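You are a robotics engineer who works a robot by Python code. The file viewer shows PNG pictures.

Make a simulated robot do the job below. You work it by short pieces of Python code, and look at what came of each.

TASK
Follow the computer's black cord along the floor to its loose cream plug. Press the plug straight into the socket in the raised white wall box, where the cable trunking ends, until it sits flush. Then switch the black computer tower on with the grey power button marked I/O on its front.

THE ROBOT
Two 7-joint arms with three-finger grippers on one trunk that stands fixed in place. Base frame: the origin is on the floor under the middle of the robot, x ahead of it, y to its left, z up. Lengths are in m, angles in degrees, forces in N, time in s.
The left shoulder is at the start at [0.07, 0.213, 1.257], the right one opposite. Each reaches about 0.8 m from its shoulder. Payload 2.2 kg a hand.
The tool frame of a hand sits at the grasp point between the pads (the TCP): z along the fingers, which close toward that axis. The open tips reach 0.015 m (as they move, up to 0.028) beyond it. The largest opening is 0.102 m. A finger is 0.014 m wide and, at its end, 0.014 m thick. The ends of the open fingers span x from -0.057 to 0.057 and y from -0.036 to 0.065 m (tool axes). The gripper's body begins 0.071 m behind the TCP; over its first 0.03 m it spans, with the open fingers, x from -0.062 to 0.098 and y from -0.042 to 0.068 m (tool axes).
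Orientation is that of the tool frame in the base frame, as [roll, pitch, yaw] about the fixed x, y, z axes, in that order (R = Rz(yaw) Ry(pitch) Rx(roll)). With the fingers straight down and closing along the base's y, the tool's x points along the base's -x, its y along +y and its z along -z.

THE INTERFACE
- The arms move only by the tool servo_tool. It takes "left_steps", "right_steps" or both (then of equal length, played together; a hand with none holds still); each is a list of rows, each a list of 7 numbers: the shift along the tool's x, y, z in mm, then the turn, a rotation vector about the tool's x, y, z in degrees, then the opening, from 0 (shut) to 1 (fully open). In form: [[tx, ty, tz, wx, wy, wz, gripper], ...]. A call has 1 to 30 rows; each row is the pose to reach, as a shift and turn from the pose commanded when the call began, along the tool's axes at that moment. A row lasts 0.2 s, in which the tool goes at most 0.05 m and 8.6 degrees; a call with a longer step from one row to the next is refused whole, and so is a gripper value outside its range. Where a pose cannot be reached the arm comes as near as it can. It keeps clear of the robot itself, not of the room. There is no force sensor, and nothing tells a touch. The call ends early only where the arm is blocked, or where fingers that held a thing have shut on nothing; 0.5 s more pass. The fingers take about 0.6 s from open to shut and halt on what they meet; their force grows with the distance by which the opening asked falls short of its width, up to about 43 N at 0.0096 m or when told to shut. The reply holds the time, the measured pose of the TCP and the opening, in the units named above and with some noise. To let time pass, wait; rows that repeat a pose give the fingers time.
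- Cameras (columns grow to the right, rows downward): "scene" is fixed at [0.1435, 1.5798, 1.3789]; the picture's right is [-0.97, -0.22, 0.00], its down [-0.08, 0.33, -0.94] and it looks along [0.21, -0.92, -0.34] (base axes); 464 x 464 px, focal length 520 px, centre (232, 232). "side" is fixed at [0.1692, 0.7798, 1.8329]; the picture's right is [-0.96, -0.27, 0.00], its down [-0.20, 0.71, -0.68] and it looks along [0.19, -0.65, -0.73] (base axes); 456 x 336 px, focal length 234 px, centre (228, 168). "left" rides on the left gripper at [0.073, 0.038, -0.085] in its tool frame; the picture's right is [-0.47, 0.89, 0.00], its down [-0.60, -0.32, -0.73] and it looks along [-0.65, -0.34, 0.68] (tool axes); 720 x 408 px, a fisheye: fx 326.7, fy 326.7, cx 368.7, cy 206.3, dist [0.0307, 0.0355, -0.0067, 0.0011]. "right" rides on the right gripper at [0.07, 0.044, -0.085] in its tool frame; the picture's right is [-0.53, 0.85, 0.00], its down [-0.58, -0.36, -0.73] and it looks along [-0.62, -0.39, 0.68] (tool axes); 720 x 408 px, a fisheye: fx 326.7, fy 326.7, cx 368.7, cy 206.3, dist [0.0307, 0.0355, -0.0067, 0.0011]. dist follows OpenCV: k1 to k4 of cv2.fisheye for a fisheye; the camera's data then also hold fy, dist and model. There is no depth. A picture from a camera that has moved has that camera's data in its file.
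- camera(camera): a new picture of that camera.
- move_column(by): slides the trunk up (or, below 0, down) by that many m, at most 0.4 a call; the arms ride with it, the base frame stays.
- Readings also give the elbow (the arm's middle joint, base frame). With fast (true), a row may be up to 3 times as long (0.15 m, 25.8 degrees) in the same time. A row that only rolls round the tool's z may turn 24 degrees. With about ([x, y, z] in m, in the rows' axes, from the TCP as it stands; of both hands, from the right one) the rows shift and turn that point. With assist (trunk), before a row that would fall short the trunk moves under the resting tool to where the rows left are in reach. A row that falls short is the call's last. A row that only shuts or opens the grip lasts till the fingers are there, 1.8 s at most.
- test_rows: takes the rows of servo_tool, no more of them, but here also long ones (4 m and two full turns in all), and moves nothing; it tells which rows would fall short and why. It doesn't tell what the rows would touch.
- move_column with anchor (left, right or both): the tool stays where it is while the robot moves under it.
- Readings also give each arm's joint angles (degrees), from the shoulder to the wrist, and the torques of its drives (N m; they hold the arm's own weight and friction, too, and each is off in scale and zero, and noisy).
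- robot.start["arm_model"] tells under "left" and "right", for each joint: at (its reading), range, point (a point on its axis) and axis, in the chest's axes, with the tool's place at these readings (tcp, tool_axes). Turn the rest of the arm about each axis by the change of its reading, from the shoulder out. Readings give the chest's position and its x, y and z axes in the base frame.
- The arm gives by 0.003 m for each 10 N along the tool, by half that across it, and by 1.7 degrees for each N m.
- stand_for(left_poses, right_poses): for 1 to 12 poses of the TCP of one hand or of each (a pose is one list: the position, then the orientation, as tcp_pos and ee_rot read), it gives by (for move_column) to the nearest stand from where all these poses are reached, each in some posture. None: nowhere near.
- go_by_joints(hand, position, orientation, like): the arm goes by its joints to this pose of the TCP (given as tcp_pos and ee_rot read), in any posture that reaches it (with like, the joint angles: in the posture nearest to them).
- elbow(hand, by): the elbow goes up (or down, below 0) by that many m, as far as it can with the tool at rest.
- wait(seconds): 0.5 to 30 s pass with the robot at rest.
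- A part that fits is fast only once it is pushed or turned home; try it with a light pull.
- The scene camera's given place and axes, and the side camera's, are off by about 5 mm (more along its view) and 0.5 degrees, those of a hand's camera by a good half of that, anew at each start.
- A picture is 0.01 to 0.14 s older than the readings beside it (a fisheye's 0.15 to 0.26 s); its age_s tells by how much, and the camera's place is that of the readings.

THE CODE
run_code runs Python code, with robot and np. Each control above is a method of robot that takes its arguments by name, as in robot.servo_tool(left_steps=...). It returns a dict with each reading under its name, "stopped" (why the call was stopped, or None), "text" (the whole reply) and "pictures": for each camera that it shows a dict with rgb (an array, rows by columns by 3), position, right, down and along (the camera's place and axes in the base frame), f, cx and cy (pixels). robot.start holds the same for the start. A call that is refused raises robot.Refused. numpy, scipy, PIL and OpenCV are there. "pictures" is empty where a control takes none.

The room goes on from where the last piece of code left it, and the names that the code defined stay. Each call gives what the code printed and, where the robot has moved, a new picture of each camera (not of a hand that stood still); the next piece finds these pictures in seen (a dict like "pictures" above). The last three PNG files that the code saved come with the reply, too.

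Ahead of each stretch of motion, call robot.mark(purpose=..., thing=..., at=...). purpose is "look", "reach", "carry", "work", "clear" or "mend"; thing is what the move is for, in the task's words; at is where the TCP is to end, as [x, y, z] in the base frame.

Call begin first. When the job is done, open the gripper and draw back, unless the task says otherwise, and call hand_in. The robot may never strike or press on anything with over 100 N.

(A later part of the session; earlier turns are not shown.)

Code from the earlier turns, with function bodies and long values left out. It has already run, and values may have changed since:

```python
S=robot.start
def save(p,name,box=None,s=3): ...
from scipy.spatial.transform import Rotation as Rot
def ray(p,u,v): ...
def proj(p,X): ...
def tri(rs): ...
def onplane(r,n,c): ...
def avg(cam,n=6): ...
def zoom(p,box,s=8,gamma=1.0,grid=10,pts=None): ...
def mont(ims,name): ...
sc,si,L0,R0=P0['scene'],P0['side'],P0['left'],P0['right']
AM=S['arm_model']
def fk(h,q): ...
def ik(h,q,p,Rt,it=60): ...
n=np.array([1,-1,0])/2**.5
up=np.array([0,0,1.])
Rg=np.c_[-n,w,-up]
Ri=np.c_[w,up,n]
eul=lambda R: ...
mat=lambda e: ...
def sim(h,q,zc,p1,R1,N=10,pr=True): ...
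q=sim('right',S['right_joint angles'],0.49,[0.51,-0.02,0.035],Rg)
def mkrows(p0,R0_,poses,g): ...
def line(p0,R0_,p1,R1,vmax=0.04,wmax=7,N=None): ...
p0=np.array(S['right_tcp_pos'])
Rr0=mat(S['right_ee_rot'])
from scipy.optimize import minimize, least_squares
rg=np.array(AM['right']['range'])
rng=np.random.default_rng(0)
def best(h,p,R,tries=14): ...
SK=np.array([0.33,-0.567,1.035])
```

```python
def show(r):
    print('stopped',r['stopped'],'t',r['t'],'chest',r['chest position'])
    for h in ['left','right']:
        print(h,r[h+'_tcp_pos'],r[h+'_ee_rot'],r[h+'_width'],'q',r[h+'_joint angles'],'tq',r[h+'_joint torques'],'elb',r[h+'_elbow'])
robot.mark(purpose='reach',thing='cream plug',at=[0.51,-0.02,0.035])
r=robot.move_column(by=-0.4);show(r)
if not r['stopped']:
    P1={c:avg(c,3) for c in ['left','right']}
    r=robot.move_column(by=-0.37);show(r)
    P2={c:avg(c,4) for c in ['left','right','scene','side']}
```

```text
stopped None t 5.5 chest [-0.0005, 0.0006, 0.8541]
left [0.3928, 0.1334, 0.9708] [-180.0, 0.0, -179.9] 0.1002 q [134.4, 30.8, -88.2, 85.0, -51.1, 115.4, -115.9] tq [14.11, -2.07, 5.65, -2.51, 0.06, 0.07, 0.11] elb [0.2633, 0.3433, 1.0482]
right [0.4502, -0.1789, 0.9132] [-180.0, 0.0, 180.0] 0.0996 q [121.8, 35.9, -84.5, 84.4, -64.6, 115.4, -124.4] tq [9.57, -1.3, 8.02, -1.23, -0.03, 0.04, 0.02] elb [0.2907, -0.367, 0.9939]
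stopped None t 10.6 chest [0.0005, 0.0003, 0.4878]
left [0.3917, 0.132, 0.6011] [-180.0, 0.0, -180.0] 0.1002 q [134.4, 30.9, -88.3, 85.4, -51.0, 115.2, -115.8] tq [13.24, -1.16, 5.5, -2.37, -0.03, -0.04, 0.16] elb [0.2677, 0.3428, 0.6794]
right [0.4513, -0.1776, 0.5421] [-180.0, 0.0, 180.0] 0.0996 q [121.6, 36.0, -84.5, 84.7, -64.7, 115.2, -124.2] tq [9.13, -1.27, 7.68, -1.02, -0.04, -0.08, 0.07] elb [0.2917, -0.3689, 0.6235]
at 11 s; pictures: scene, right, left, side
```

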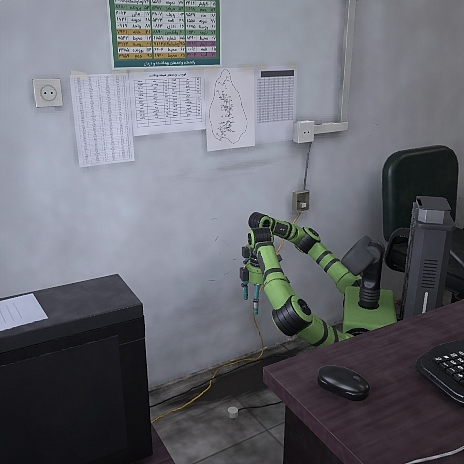

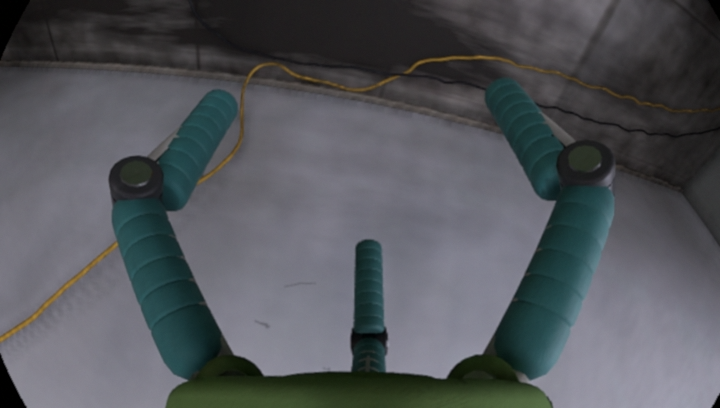

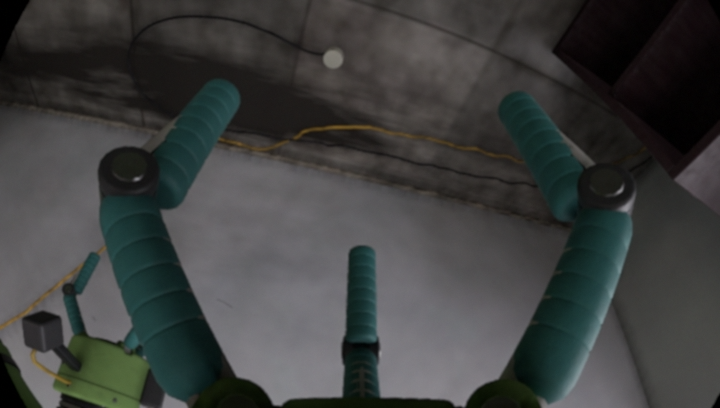

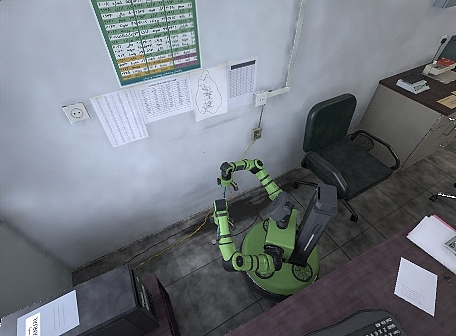

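```python
mont([zoom(P2['left'],(290,30,360,85),12,.7)],'a.png')
zoom(P1['left'],(400,0,720,200),4,.6,20).save('b.png')
mont([zoom(P2['side'],(280,80,400,230),5,.7,20),zoom(P2['scene'],(360,130,464,300),5,.7,20)],'c.png')
print(tri([ray(sc,232.3,409.4),ray(si,213.5,240.6),ray(P2['left'],333,58.5)]))
print('chair',tri([ray(si,309,112),ray(sc,386,160)]))
```

```text
(array([ 0.5062, -0.0023,  0.0663]), [0.0022, 0.0068, 0.0075])
chair (array([ 0.0012, -0.7124,  0.9042]), [0.0078, 0.0078])
at 11 s; pictures: a.png, b.png, c.png
```

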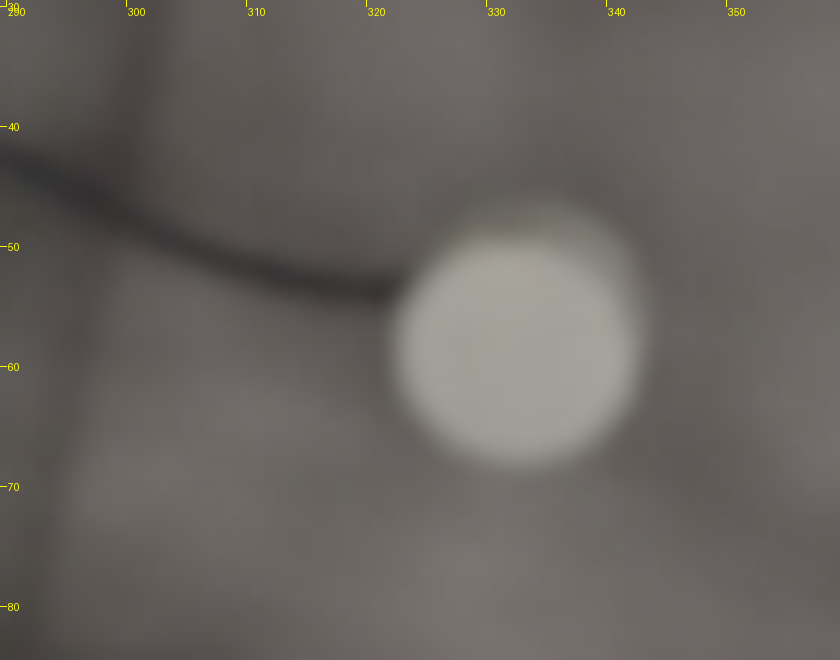

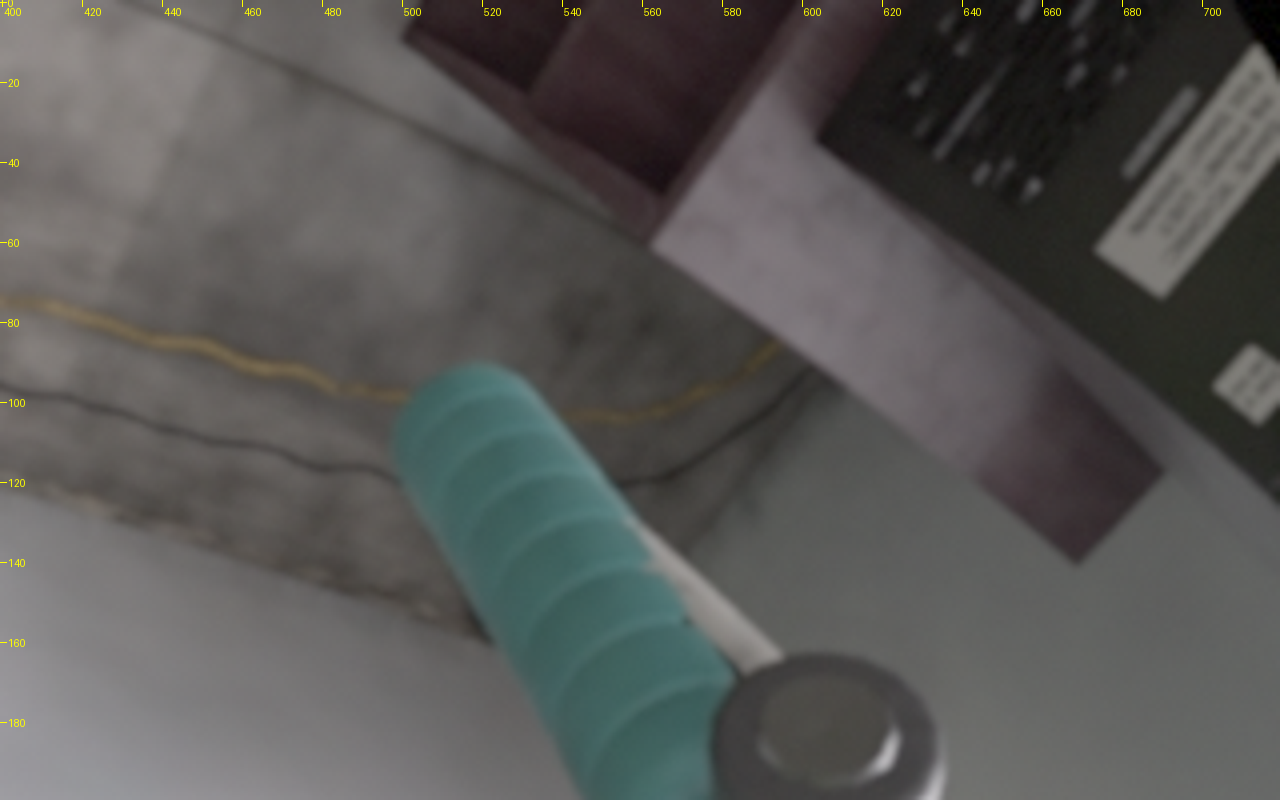

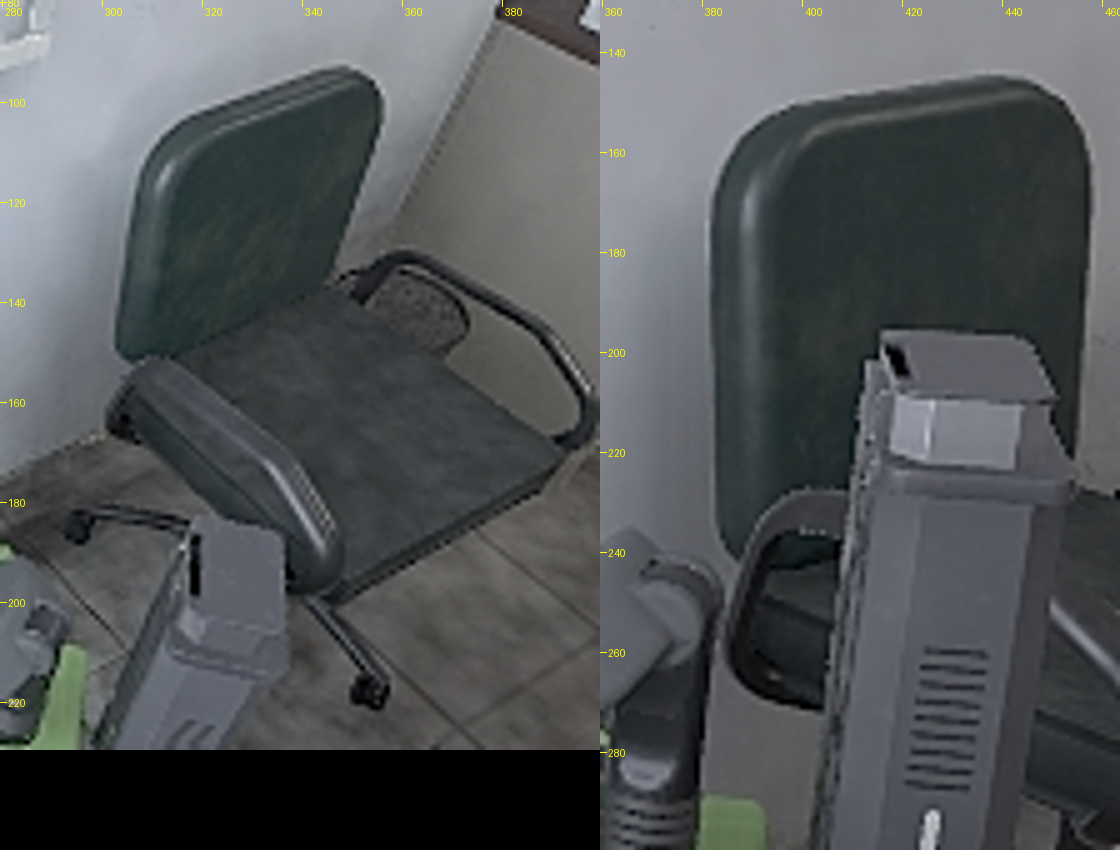

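```python
L2=P2['left']
c=onplane(ray(L2,332.5,58.6),up,0.048);e=onplane(ray(L2,322.5,53.6),up,0.035);e2=onplane(ray(L2,315,53),up,0.032)
print(c,e,e2,np.degrees(np.arctan2(*(e-c)[1::-1])),np.degrees(np.arctan2(*(e2-c)[1::-1])))
print('armrest',tri([ray(si,312,153),ray(sc,400,229)]),onplane(ray(si,343,183),up,0.67))
cmd={'right':[np.array(r['right_tcp_pos']),mat([180,0,180])],'left':[np.array(r['left_tcp_pos']),mat([180,0,180])]}
ps=line(*cmd['right'],[0.505,-0.018,0.125],Rg)
print(len(ps),robot.test_rows(right_steps=mkrows(*cmd['right'],ps,1))['text'])
```

```text
[ 0.5036 -0.0098  0.048 ] [ 0.4877 -0.0256  0.035 ] [ 0.4795 -0.0392  0.032 ] -135.23313154067435 -129.26260892298632
armrest (array([-0.085 , -0.6035,  0.6348]), [0.0005, 0.0005]) [-0.2789 -0.3312  0.67  ]
17 every row is in reach
at 11 s; pictures: scene, side
```

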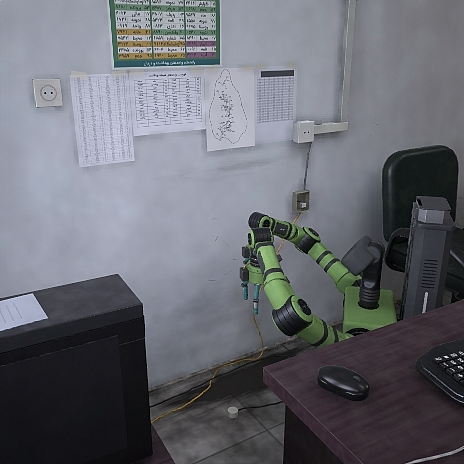

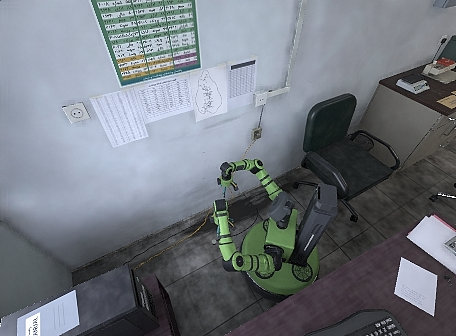

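```python
def go(h,ps,g):
    r=robot.servo_tool(**{h+'_steps':mkrows(*cmd[h],ps,g)})
    cmd[h]=[np.array(ps[-1][0]),np.array(ps[-1][1])]
    show(r);return r
r=go('right',ps,list(np.linspace(1,0.8,len(ps))))
print(r['text'][:300])
P3={c:avg(c,6) for c in ['left','right']};r3=r
zoom(P3['right'],(280,30,460,170),7,.7).save('a.png')
```

```text
stopped None t 14.5 chest [-0.0001, -0.0007, 0.4859]
left [0.3926, 0.1325, 0.5988] [-180.0, 0.0, -179.9] 0.1002 q [134.4, 30.9, -88.3, 85.3, -51.1, 115.2, -115.8] tq [13.58, -1.52, 5.71, -2.54, 0.12, 0.07, 0.1] elb [0.2663, 0.3422, 0.6779]
right [0.5053, -0.0178, 0.1245] [179.8, 0.0, 134.7] 0.0799 q [86.7, 8.9, -115.3, 73.8, -85.8, 64.1, -70.1] tq [11.5, -0.62, 8.45, -0.34, -0.06, -0.1, 0.03] elb [0.3717, -0.2383, 0.455]
t: 14.5
left_tcp_pos: [0.3926, 0.1325, 0.5988]
left_ee_rot: [-180.0, 0.0, -179.9]
left_width: 0.1002
left_joint angles: [134.4, 30.9, -88.3, 85.3, -51.1, 115.2, -115.8]
left_joint torques: [13.58, -1.52, 5.71, -2.54, 0.12, 0.07, 0.1]
left_elbow: [0.2663, 0.3422, 0.6779]
right_tcp_pos: [0.5053, -0.01
at 14 s; pictures: scene, right, side, a.png
```

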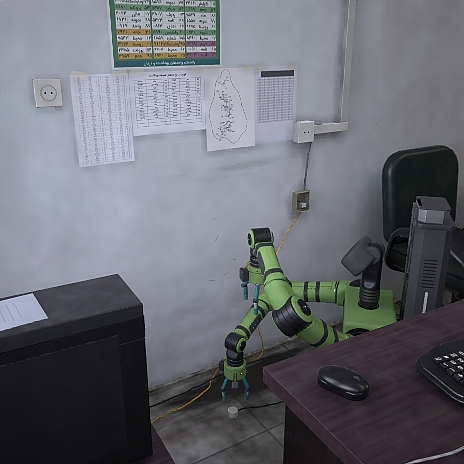

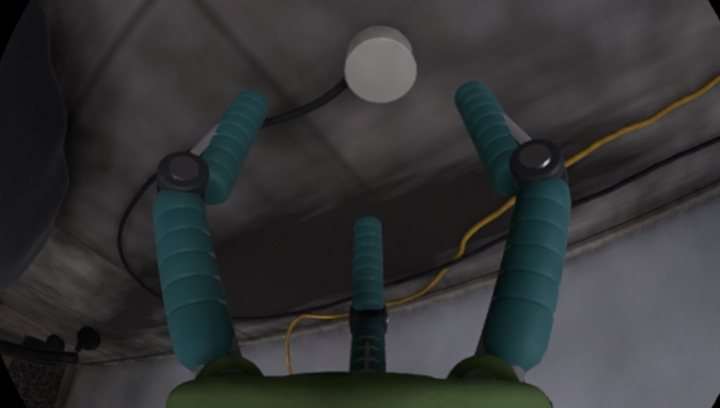

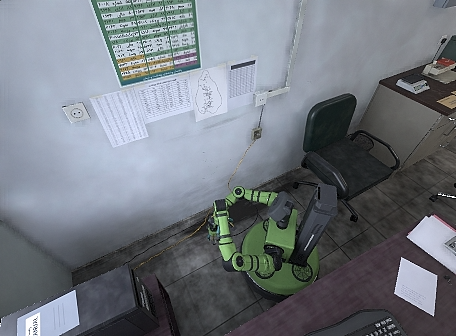

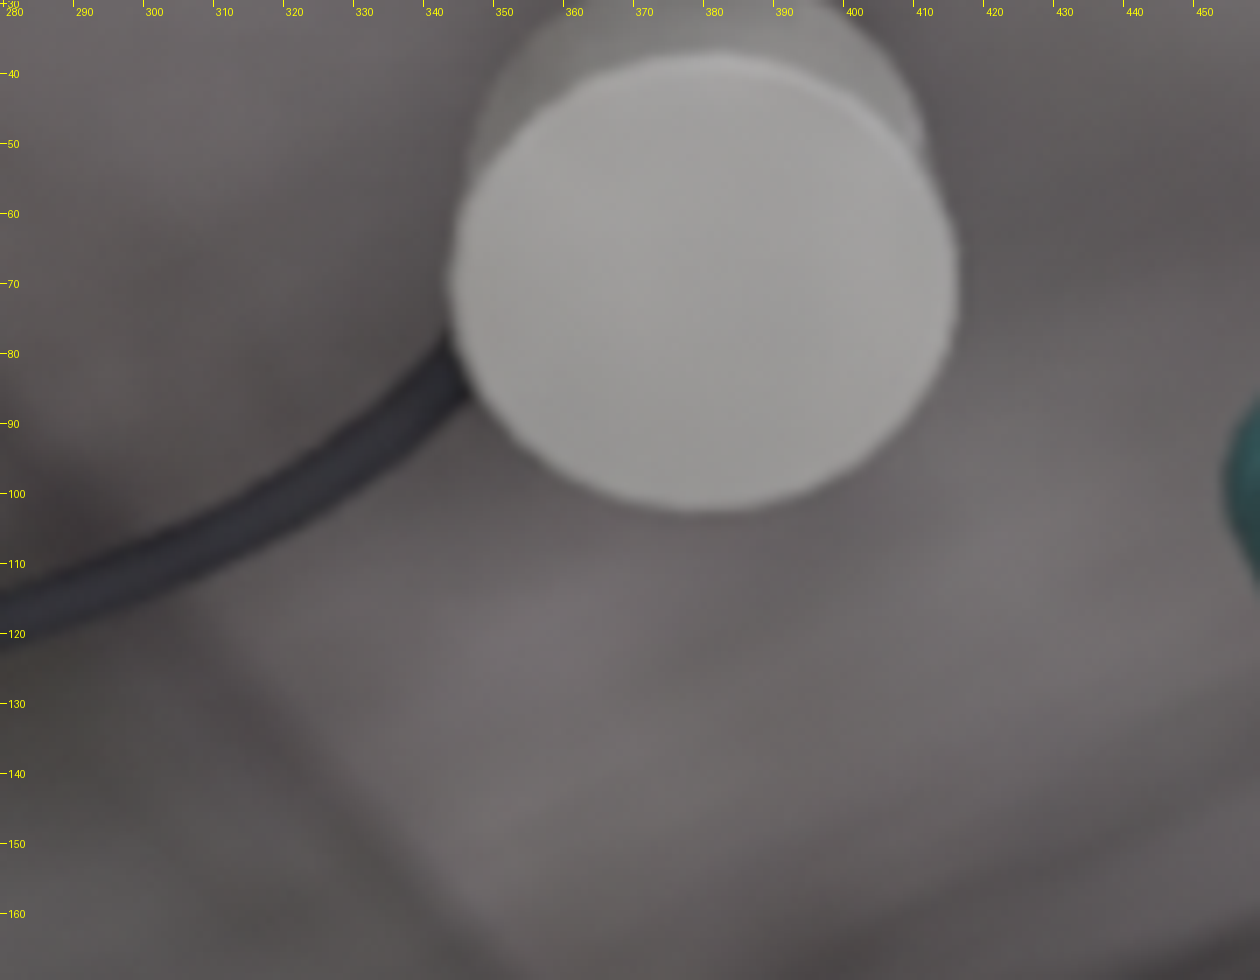

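```python
from scipy.ndimage import map_coordinates, gaussian_filter1d
def refine(p,uv,nrm,rad=3,sign=0):
    g=np.asarray(p['rgb'],float).mean(2);out=[];st=[]
    t=np.arange(-rad-2,rad+2.01,0.1)
    for a,nn in zip(uv,nrm):
        nn=nn/np.linalg.norm(nn)
        v=map_coordinates(g,[a[1]+t*nn[1],a[0]+t*nn[0]],order=1,mode='nearest')
        d=gaussian_filter1d(v,7,order=1);d=abs(d) if sign==0 else d*sign
        d[abs(t)>rad]=0;i=d.argmax();out.append(a+t[i]*nn);st.append(d[i]*10)
    return np.array(out),np.array(st)
R3=P3['right']
a=np.linspace(0,2*np.pi,48,endpoint=False)
uv=np.c_[380.2+36.3*np.cos(a),69.7+33*np.sin(a)]
rim3,st=refine(R3,uv,np.c_[np.cos(a),np.sin(a)],2,-1)
def circfit(P):
    A=np.c_[2*P[:,0],2*P[:,1],np.ones(len(P))];s=np.linalg.lstsq(A,(P[:,:2]**2).sum(1),rcond=None)[0]
    rr=np.sqrt(s[2]+s[0]**2+s[1]**2);return s[:2],rr,np.std(np.hypot(P[:,0]-s[0],P[:,1]-s[1]))
uvL=np.c_[332.5+10*np.cos(a),58.6+9.6*np.sin(a)]
rimL,_=refine(L2,uvL,np.c_[np.cos(a),np.sin(a)],1.5,-1)
for z in [0.04,0.045,0.05,0.055,0.06]:
    print(z,circfit(np.array([onplane(ray(R3,*u),up,z) for u in rim3])),circfit(np.array([onplane(ray(L2,*u),up,z) for u in rimL])))
for u in [(345,82),(335,91),(322,100)]: print([onplane(ray(R3,*u),up,z) for z in (0.03,0.04)])
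S3=avg('scene',6)
mont([zoom(S3,(208,370,268,430),12,.7,pts=proj(S3,np.array([r3['right_tcp_pos']]))),zoom(R3,(335,15,425,110),7,.7)],'a.png')
```

```text
0.04 (array([ 0.51  , -0.0077]), np.float64(0.019747224052743), np.float64(0.00019815341157121172)) (array([ 0.5066, -0.0123]), np.float64(0.020384145497159743), np.float64(0.0002016752856255523))
0.045 (array([ 0.5094, -0.0056]), np.float64(0.01916573924554806), np.float64(0.00019231850545900223)) (array([ 0.5052, -0.0109]), np.float64(0.020226128865399626), np.float64(0.00020011191131837425))
0.05 (array([ 0.5087, -0.0036]), np.float64(0.018584254438336157), np.float64(0.00018648359934677033)) (array([ 0.5037, -0.0095]), np.float64(0.0200681122336356), np.float64(0.00019854853701120205))
0.055 (array([ 0.508 , -0.0015]), np.float64(0.018002769631123766), np.float64(0.00018064869323454366)) (array([ 0.5022, -0.0081]), np.float64(0.01991009560187578), np.float64(0.00019698516270402815))
0.06 (array([0.5074, 0.0005]), np.float64(0.01742128482391732), np.float64(0.0001748137871223176)) (array([ 0.5008, -0.0066]), np.float64(0.01975207897011818), np.float64(0.0001954217883968516))
[array([ 0.4926, -0.023 ,  0.03  ]), array([ 0.4923, -0.0182,  0.04  ])]
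[array([ 0.4878, -0.0301,  0.03  ]), array([ 0.4878, -0.025 ,  0.04  ])]
[array([ 0.4809, -0.0378,  0.03  ]), array([ 0.4813, -0.0322,  0.04  ])]
at 14 s; pictures: a.png
```

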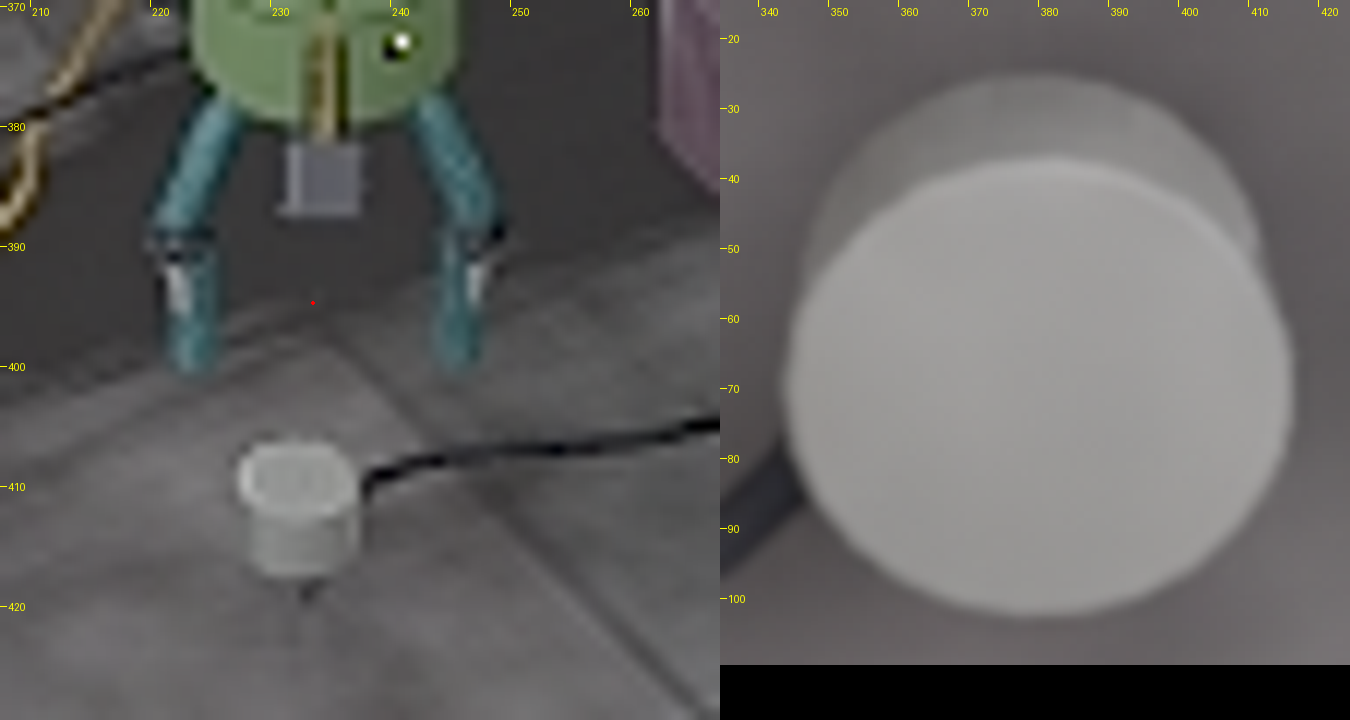

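```python
def intool(p,pos,R):
    q=dict(p);q['position']=R.T@(p['position']-pos)
    for k in ['right','down','along']:q[k]=R.T@p[k]
    return q
for p,rr in [(S['pictures']['right'],S),(r3['pictures'].get('right',R3),r3)]:
    q=intool(p,np.array(rr['right_tcp_pos']),mat(rr['right_ee_rot']));print([q[k] for k in ['position','right','down','along']])
rc=robot.camera(camera='right');print(rc.keys())
for i in range(4):
    p=robot.camera(camera='right')['pictures']['right'];print(p['position'],p['along'],p['right'])
mont([zoom(R3,(150,80,290,220),5,.6,20),zoom(R3,(340,200,400,340),5,.6,20),zoom(R3,(440,70,580,210),5,.6,20)],'a.png')
mont([zoom(R0,(105,80,245,220),5,.6,20),zoom(R0,(340,220,400,360),5,.6,20),zoom(R0,(480,70,620,210),5,.6,20)],'b.png')
```

```text
[array([ 0.0698,  0.0443, -0.0841]), array([-0.5361,  0.8442, -0.    ]), array([-0.5755, -0.3655, -0.7316]), array([-0.6175, -0.3922,  0.6817])]
[array([ 0.0692,  0.0438, -0.0851]), array([-0.5315,  0.847 ,  0.0004]), array([-0.5791, -0.3631, -0.73  ]), array([-0.6183, -0.3881,  0.6835])]
dict_keys(['stopped', 'text', 'taken', 'pictures'])
[0.4875 0.062  0.2098] [ 0.1607 -0.7108 -0.6849] [0.9759 0.218  0.0026]
[0.4875 0.062  0.2098] [ 0.1607 -0.7108 -0.6849] [0.9759 0.218  0.0026]
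[0.4875 0.062  0.2098] [ 0.1607 -0.7108 -0.6849] [0.9759 0.218  0.0026]
[0.4875 0.062  0.2098] [ 0.1607 -0.7108 -0.6849] [0.9759 0.218  0.0026]
at 14 s; pictures: a.png, b.png
```

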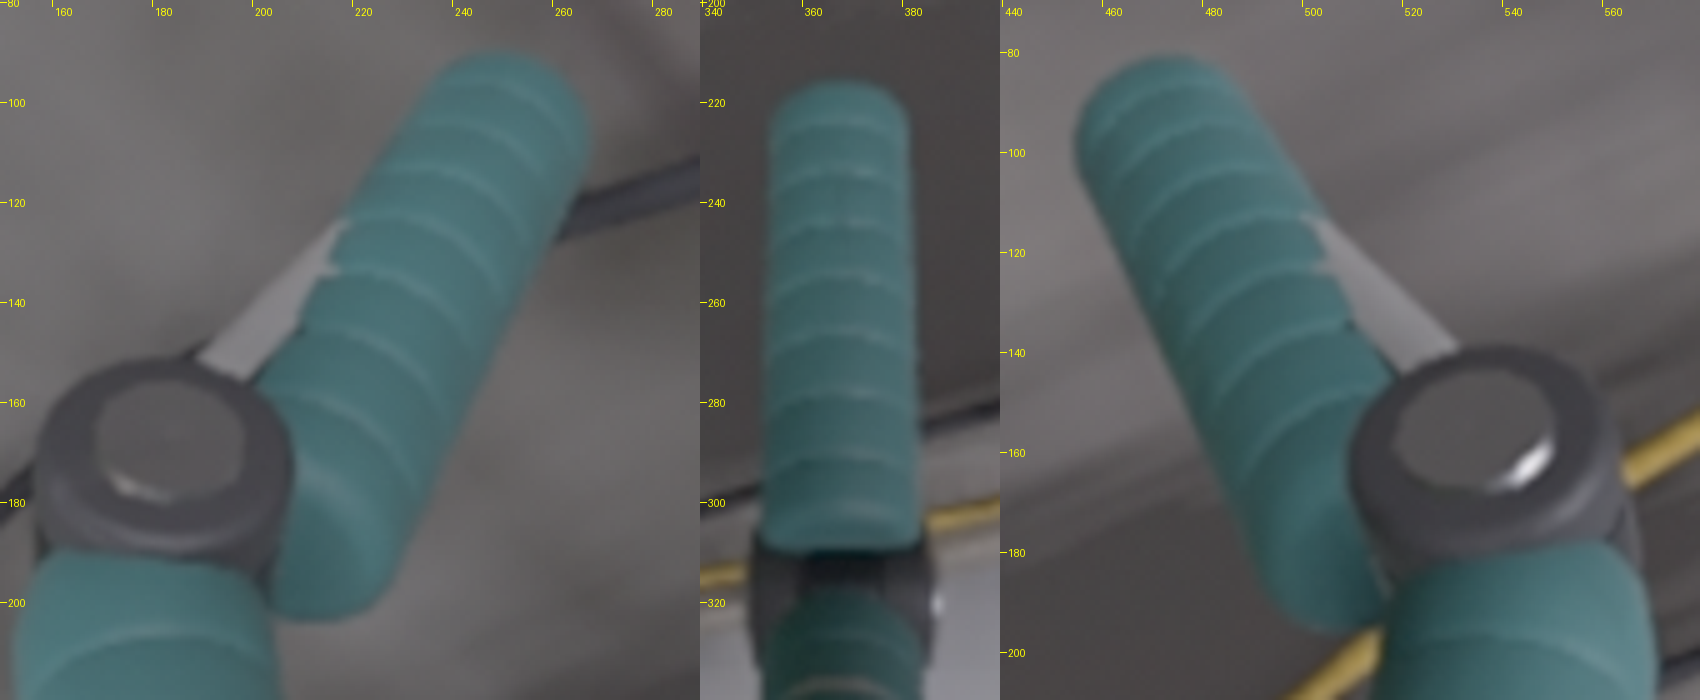

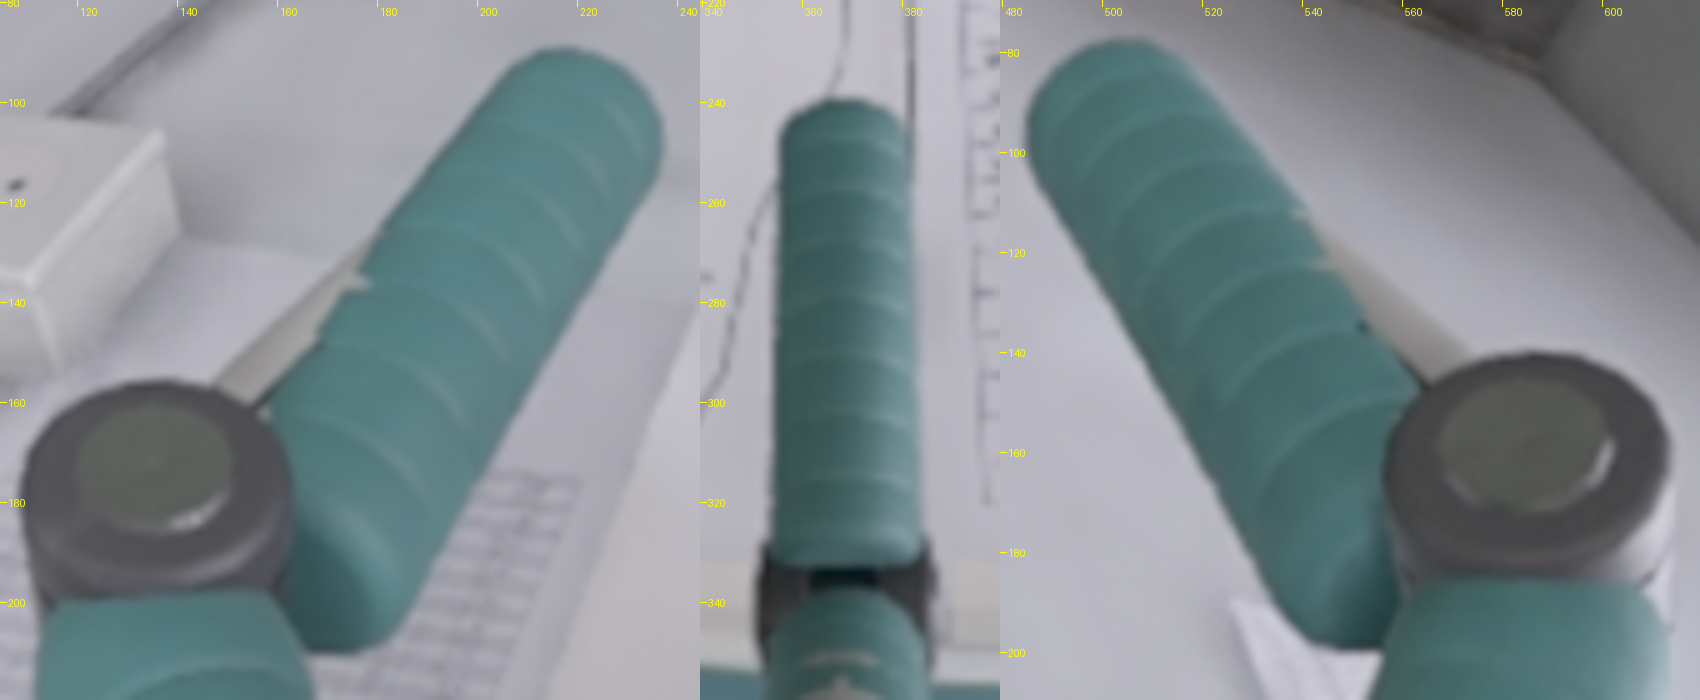

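```python
def nomcam(h):
    p=S['pictures'][h];pos={'right':[0.0698,0.0442,-0.085],'left':[0.0732,0.0384,-0.085]}[h]
    a=np.arctan2(pos[1],pos[0]);e=np.array([np.cos(a),np.sin(a),0])
    al=-0.7313*e+np.array([0,0,0.682]);al/=np.linalg.norm(al);ri=np.array([-e[1],e[0],0])
    q={k:p[k] for k in ['f','fy','cx','cy','dist','model']};q.update(position=np.array(pos),right=ri,along=al,down=np.cross(al,ri));return q
def adj(c,x):
    q=dict(c);Rr=Rot.from_rotvec(np.radians(x[3:6])).as_matrix();q['position']=c['position']+np.array(x[:3])/1000
    for k in ['right','down','along']:q[k]=Rr@c[k]
    return q
def rays(p,uv):
    uv=np.atleast_2d(uv);x=(uv[:,0]-p['cx'])/p['f'];y=(uv[:,1]-p['cy'])/p['fy'];td=np.hypot(x,y);k=p['dist'];t=td.copy()
    for _ in range(12):
        t-=(t*(1+k[0]*t**2+k[1]*t**4+k[2]*t**6+k[3]*t**8)-td)/(1+3*k[0]*t**2+5*k[1]*t**4+7*k[2]*t**6+9*k[3]*t**8)
    s=np.sin(t)/np.maximum(td,1e-12);d=np.c_[x*s,y*s,np.cos(t)]@np.array([p['right'],p['down'],p['along']])
    return d/np.linalg.norm(d,axis=1)[:,None]
PH=np.radians([-30,90,210])
def fing_sil(c,half,ztip,fi,rad=0.007,zr=(-0.015,0.0)):
    ce=(half+rad)*np.array([np.cos(PH[fi]),np.sin(PH[fi]),0]);o=c['position'];v=(o-ce)*[1,1,0];D=np.linalg.norm(v);v/=D;t=np.cross(up,v)
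    X=[];N=[];zc=ztip-rad
    for sg in(-1,1):
        nn=v*rad/D+sg*t*np.sqrt(1-(rad/D)**2)
        outer=fi<2 and nn@ce>0
        for z in np.linspace(zc-(0.008 if outer else 0.026),zc-0.001,5 if outer else 12): X.append(ce+rad*nn+z*up);N.append(nn)
    cc=ce+zc*up;u=o-cc;D=np.linalg.norm(u);u/=D;b=np.cross(u,t);b*=np.sign(b[2])
    for a in np.radians(np.linspace(-60,60,7)):
        nn=u*rad/D+(b*np.cos(a)+t*np.sin(a))*np.sqrt(1-(rad/D)**2);X.append(cc+rad*nn);N.append(nn)
    X=np.array(X);uv=proj(c,X);return uv,proj(c,X+1e-3*np.array(N))-uv
def teal(p):
    a=np.asarray(p['rgb'],float);t=(a[...,1]-a[...,0]);return {'rgb':np.dstack([t]*3)}
def capdist(c,uv,half,ztip,fi,rad):
    d=rays(c,uv);o=c['position'];ce=(half+0.007)*np.array([np.cos(PH[fi]),np.sin(PH[fi]),0]);zc=ztip-rad
    t=((ce-o)[:2]@d[:,:2].T)/(d[:,:2]**2).sum(1);P=o+d*t[:,None]
    dc=np.linalg.norm((P-ce)[:,:2],axis=1);ds=np.linalg.norm(np.cross(ce+zc*up-o,d),axis=1)
    return (np.where(P[:,2]<zc,dc,ds)-rad)*1000
CN=nomcam('right');views=[(R0,0.0498),(R3,0.03995)];x=np.r_[np.zeros(6),7,16,23]
for it in range(4):
    obs=[]
    for j,(p,hf) in enumerate(views):
        for fi in range(3):
            uv,nn=fing_sil(adj(CN,x),hf,x[7+j]/1000,fi);e,st=refine(teal(p),uv,nn,[12,6,3,3][it],-1);obs.append((j,hf,fi,e))
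    f=lambda x:np.r_[np.concatenate([capdist(adj(CN,x),e,hf,x[7+j]/1000,fi,x[6]/1000) for j,hf,fi,e in obs])/0.2,x[:3]/[3,3,0.5],x[3:6]/0.3]
    s=least_squares(f,x,loss='soft_l1');x=s.x;print(x,np.std(s.fun[:-6])*0.2)
print(np.sqrt(np.diag(np.linalg.inv(s.jac.T@s.jac))))
xc=x[:6].copy()
def world(c,pos,R,rgb=None):
    q=dict(c);q['position']=pos+R@c['position']
    for k in ['right','down','along']:q[k]=R@c[k]
    q['rgb']=rgb;return q
def toolpose(p,c):
    A=np.array([p['right'],p['down'],p['along']]).T;B=np.array([c['right'],c['down'],c['along']]).T
    R=Rot.from_matrix(A@B.T).as_matrix();return p['position']-R@c['position'],R
tp=toolpose(R3,CN);print(tp[0],eul(tp[1]))
W3=world(adj(CN,xc),*tp,R3['rgb'])
for z in [0.04,0.043,0.046,0.05]:print(z,circfit(np.array([onplane(ray(W3,*u),up,z) for u in rim3])))
```

```text
[-3.5716 -2.6392 -0.     -1.0774 -0.095  -0.5683  6.6748 17.6943 24.9015] 0.9789525605305025
[-4.8531 -1.235   0.     -0.5131  0.395  -0.2227  6.5758 17.7799 24.9638] 0.15113153535799917
[-4.8613 -1.2089  0.     -0.5044  0.3974 -0.2184  6.5769 17.7755 24.9631] 0.1504269694379543
[-4.8891 -1.1918  0.     -0.4957  0.4107 -0.2138  6.576  17.784  24.9666] 0.15189991768618774
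[0.2203 0.2811 0.5    0.1329 0.1178 0.061  0.0224 0.5494 0.5582]
[ 0.5057 -0.0183  0.1245] [179.7532  -0.1057 134.9371]
0.04 (array([ 0.513 , -0.0097]), np.float64(0.019618495266492123), np.float64(0.00020829856315710912))
0.043 (array([ 0.5126, -0.0085]), np.float64(0.019271849853357025), np.float64(0.00020461806980120865))
0.046 (array([ 0.5122, -0.0073]), np.float64(0.018925204440220663), np.float64(0.00020093757644531365))
0.05 (array([ 0.5116, -0.0057]), np.float64(0.0184630105560372), np.float64(0.00019603025197077005))
at 14 s; pictures: none, as the robot has not moved
```

```python
robot.mark(purpose='reach',thing='cream plug',at=[0.5125,-0.009,0.051])
ps=line(*cmd['right'],[0.5125,-0.009,0.052],Rg,N=6)
r=go('right',ps,list(np.linspace(0.8,0.62,len(ps))));r4=r
R4=avg('right',6);S4=avg('scene',6)
mont([zoom(S4,(208,380,258,430),12,.7),zoom(R4,(280,60,460,200),5,.7)],'a.png')
```

```text
stopped None t 16.0 chest [-0.0001, -0.0007, 0.4859]
left [0.3926, 0.1325, 0.5988] [-180.0, 0.0, -179.9] 0.1002 q [134.4, 30.9, -88.3, 85.3, -51.1, 115.2, -115.8] tq [13.64, -1.69, 5.61, -2.53, 0.09, 0.05, 0.11] elb [0.2663, 0.3422, 0.6779]
right [0.5122, -0.01, 0.0497] [-179.9, -0.2, 134.8] 0.0616 q [76.5, 2.4, -116.6, 58.0, -87.3, 60.1, -76.8] tq [11.98, -0.89, 6.83, -0.1, -0.02, -0.16, 0.07] elb [0.3589, -0.2007, 0.4033]
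at 16 s; pictures: scene, right, side, a.png
```

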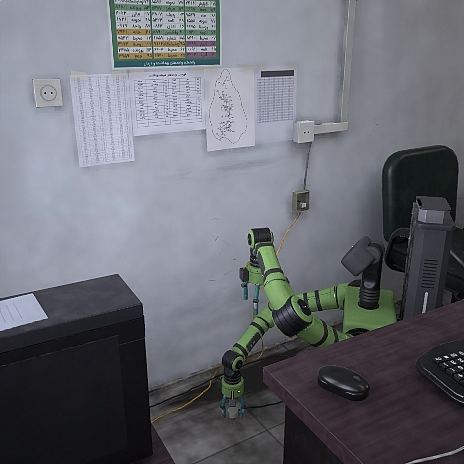

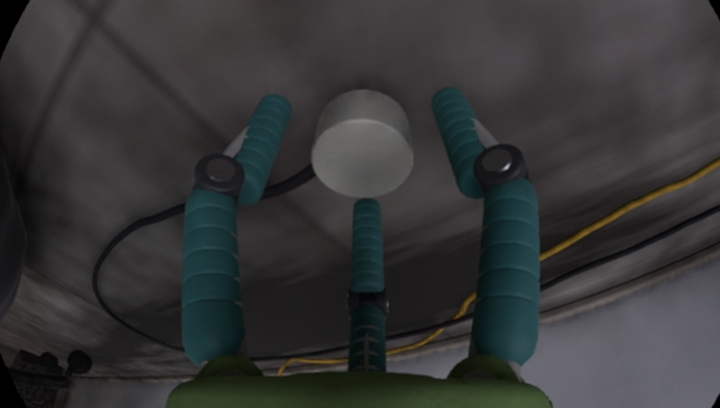

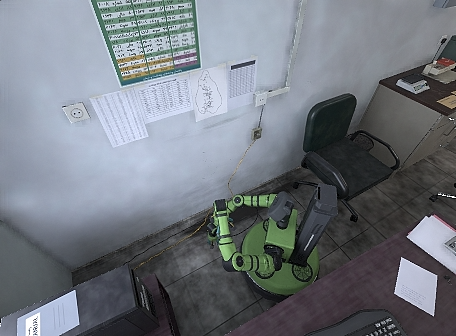

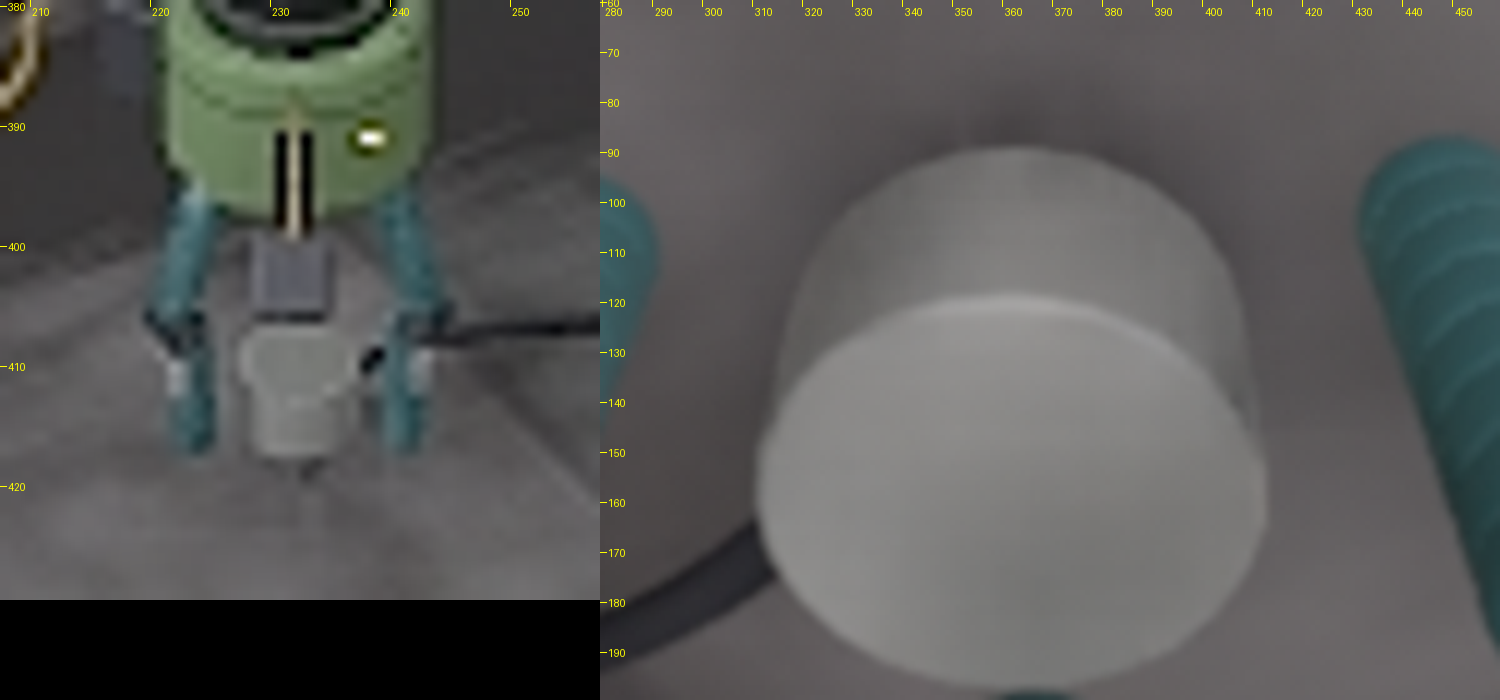

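```python
views=[(R0,0.0498),(R3,0.03995),(R4,0.0308)];x=np.r_[x[:9],28.5]
for it in range(3):
    obs=[]
    for j,(p,hf) in enumerate(views):
        for fi in range(3):
            uv,nn=fing_sil(adj(CN,x),hf,x[7+j]/1000,fi);e,st=refine(teal(p),uv,nn,[6,3,3][it],-1);obs.append((j,hf,fi,e))
    s=least_squares(f,x,loss='soft_l1');x=s.x
print(x,np.std(s.fun[:-6])*0.2);xc=x[:6].copy();CT=adj(CN,xc)
a=np.linspace(0,2*np.pi,48,endpoint=False)
rim4,st=refine(R4,np.c_[362+51*np.cos(a),157.6+39.7*np.sin(a)+1.5*np.cos(a)],np.c_[np.cos(a),np.sin(a)],2.5,-1)
b=np.radians(np.linspace(-160,-20,20))
bot4,_=refine(R4,np.c_[363+45*np.cos(b),127.5+39*np.sin(b)],np.c_[np.cos(b),np.sin(b)],3,-1)
bot3,_=refine(R3,np.c_[379.5+32*np.cos(b),55+30*np.sin(b)],np.c_[np.cos(b),np.sin(b)],2,-1)
tp3=toolpose(R3,CN);tp4=toolpose(R4,CN);print(tp4[0],eul(tp4[1]))
W3=world(CT,*tp3,R3['rgb']);W4=world(CT,*tp4,R4['rgb'])
def onz(c,uv,z):
    d=rays(c,uv);return c['position']+d*((z-c['position'][2])/d[:,2])[:,None]
fmt=lambda c:(np.round(c[0]*1000,1),round(c[1]*1000,2),round(c[2]*1000,2))
for z in [0.04,0.043,0.046,0.05]:print('top',z,fmt(circfit(onz(W3,rim3,z))),fmt(circfit(onz(W4,rim4,z))))
for z in [0.015,0.018,0.021,0.024]:print('bot',z,fmt(circfit(onz(W3,bot3,z))),fmt(circfit(onz(W4,bot4,z))))
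for z in [0.002,0.005,0.008]:print('tool top',z,fmt(circfit(onz(CT,rim4,z))))
for z in [0.028,0.031,0.034]:print('tool bot',z,fmt(circfit(onz(CT,bot4,z))))
zoom(R4,(280,60,460,210),7,.7,pts=np.r_[rim4,bot4]).save('a.png')
```

```text
[-4.8814 -1.2639 -0.     -0.5009  0.338  -0.224   6.573  17.5476 24.7045 28.2134] 0.18678790013538793
[ 0.5114 -0.0109  0.0504] [-179.8139   -0.1421  134.9105]
top 0.04 (array([513.1,  -9.9]), np.float64(19.63), np.float64(0.21)) (array([510.7,  -9.5]), np.float64(18.84), np.float64(0.18))
top 0.043 (array([512.7,  -8.7]), np.float64(19.29), np.float64(0.2)) (array([510.2,  -7.1]), np.float64(18.25), np.float64(0.17))
top 0.046 (array([512.3,  -7.5]), np.float64(18.94), np.float64(0.2)) (array([509.8,  -4.8]), np.float64(17.66), np.float64(0.16))
top 0.05 (array([511.7,  -5.9]), np.float64(18.48), np.float64(0.19)) (array([509.2,  -1.6]), np.float64(16.87), np.float64(0.16))
bot 0.015 (array([513.7, -10.6]), np.float64(20.14), np.float64(0.08)) (array([511.2, -11.4]), np.float64(19.65), np.float64(0.06))
bot 0.018 (array([513.3,  -9.6]), np.float64(19.83), np.float64(0.08)) (array([510.9,  -9.5]), np.float64(19.16), np.float64(0.06))
bot 0.021 (array([513. ,  -8.5]), np.float64(19.52), np.float64(0.08)) (array([510.5,  -7.6]), np.float64(18.67), np.float64(0.06))
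bot 0.024 (array([512.6,  -7.5]), np.float64(19.21), np.float64(0.08)) (array([510.1,  -5.7]), np.float64(18.18), np.float64(0.06))
tool top 0.002 (array([7.1, 4.2]), np.float64(17.19), np.float64(0.17))
tool top 0.005 (array([5.1, 2.9]), np.float64(17.78), np.float64(0.18))
tool top 0.008 (array([3.1, 1.6]), np.float64(18.38), np.float64(0.18))
tool bot 0.028 (array([3.7, 2.2]), np.float64(18.44), np.float64(0.06))
tool bot 0.031 (array([2. , 1.1]), np.float64(18.93), np.float64(0.06))
tool bot 0.034 (array([0.4, 0.1]), np.float64(19.42), np.float64(0.06))
at 16 s; pictures: a.png
```

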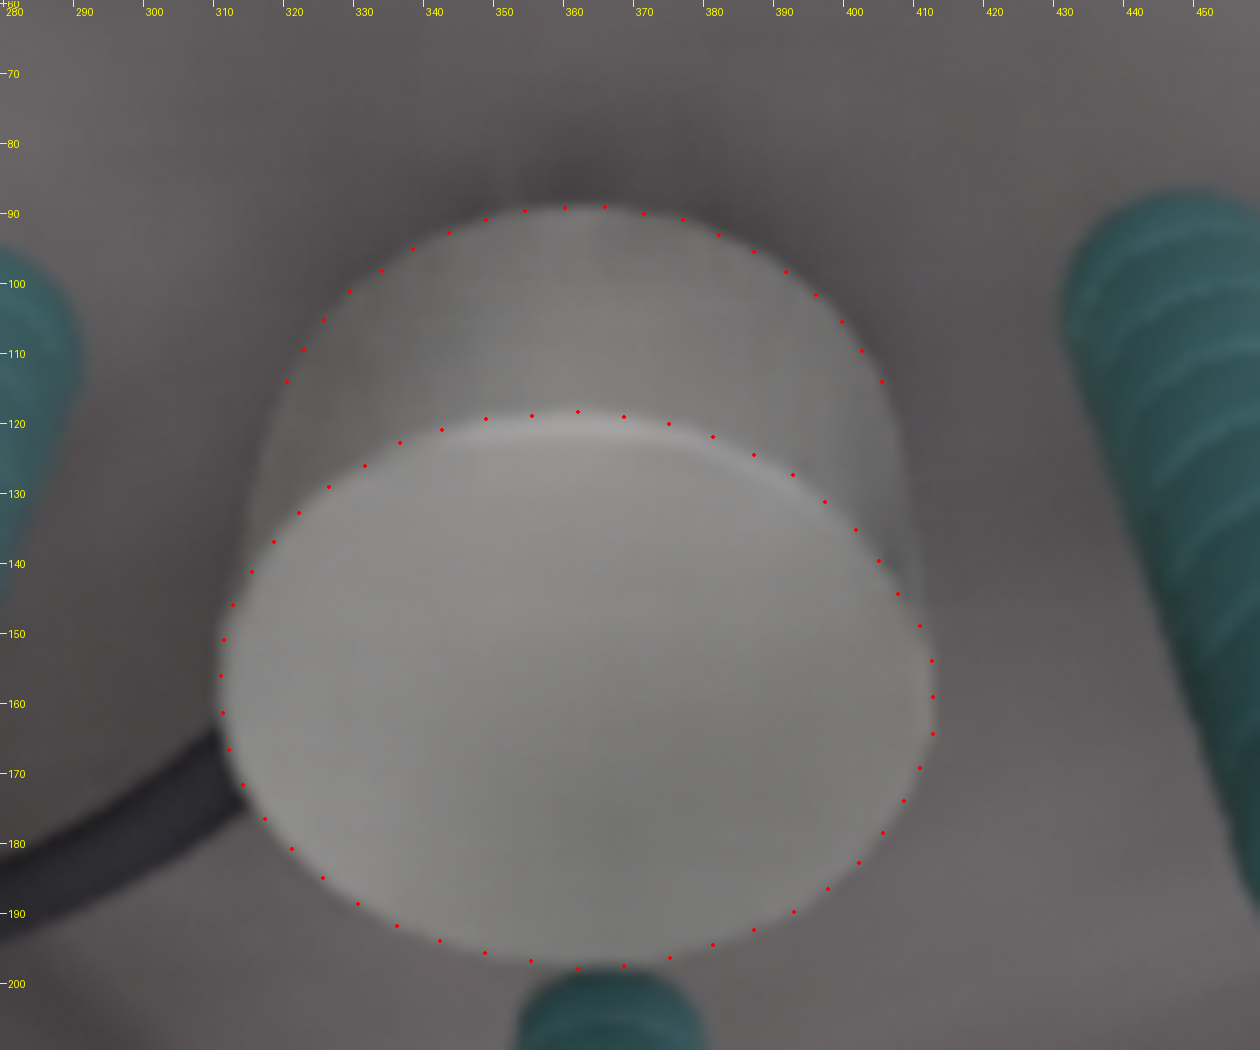

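```python
robot.mark(purpose='reach',thing='cream plug',at=[0.5125,-0.0083,0.051])
ps=line(*cmd['right'],[0.5124,-0.0083,0.0515],Rg,N=5)
r=go('right',ps,[0.52,0.43,0.37,0.25,0.2]);r5=r
R5=avg('right',6)
zoom(R5,(280,60,460,210),7,.7).save('a.png')
```

```text
stopped None t 18.1 chest [-0.0002, -0.0007, 0.4859]
left [0.3924, 0.1325, 0.5989] [-180.0, 0.0, -179.9] 0.1002 q [134.4, 30.9, -88.3, 85.3, -51.1, 115.2, -115.8] tq [13.65, -1.51, 5.75, -2.4, 0.1, 0.04, 0.09] elb [0.2663, 0.3422, 0.6779]
right [0.512, -0.0091, 0.0524] [-179.8, -0.1, 134.8] 0.0359 q [76.5, 2.0, -116.5, 57.4, -87.2, 60.4, -76.9] tq [11.1, -1.85, 6.98, -0.73, -0.01, -0.41, -0.04] elb [0.3591, -0.1979, 0.4058]
at 18 s; pictures: scene, right, side, a.png
```

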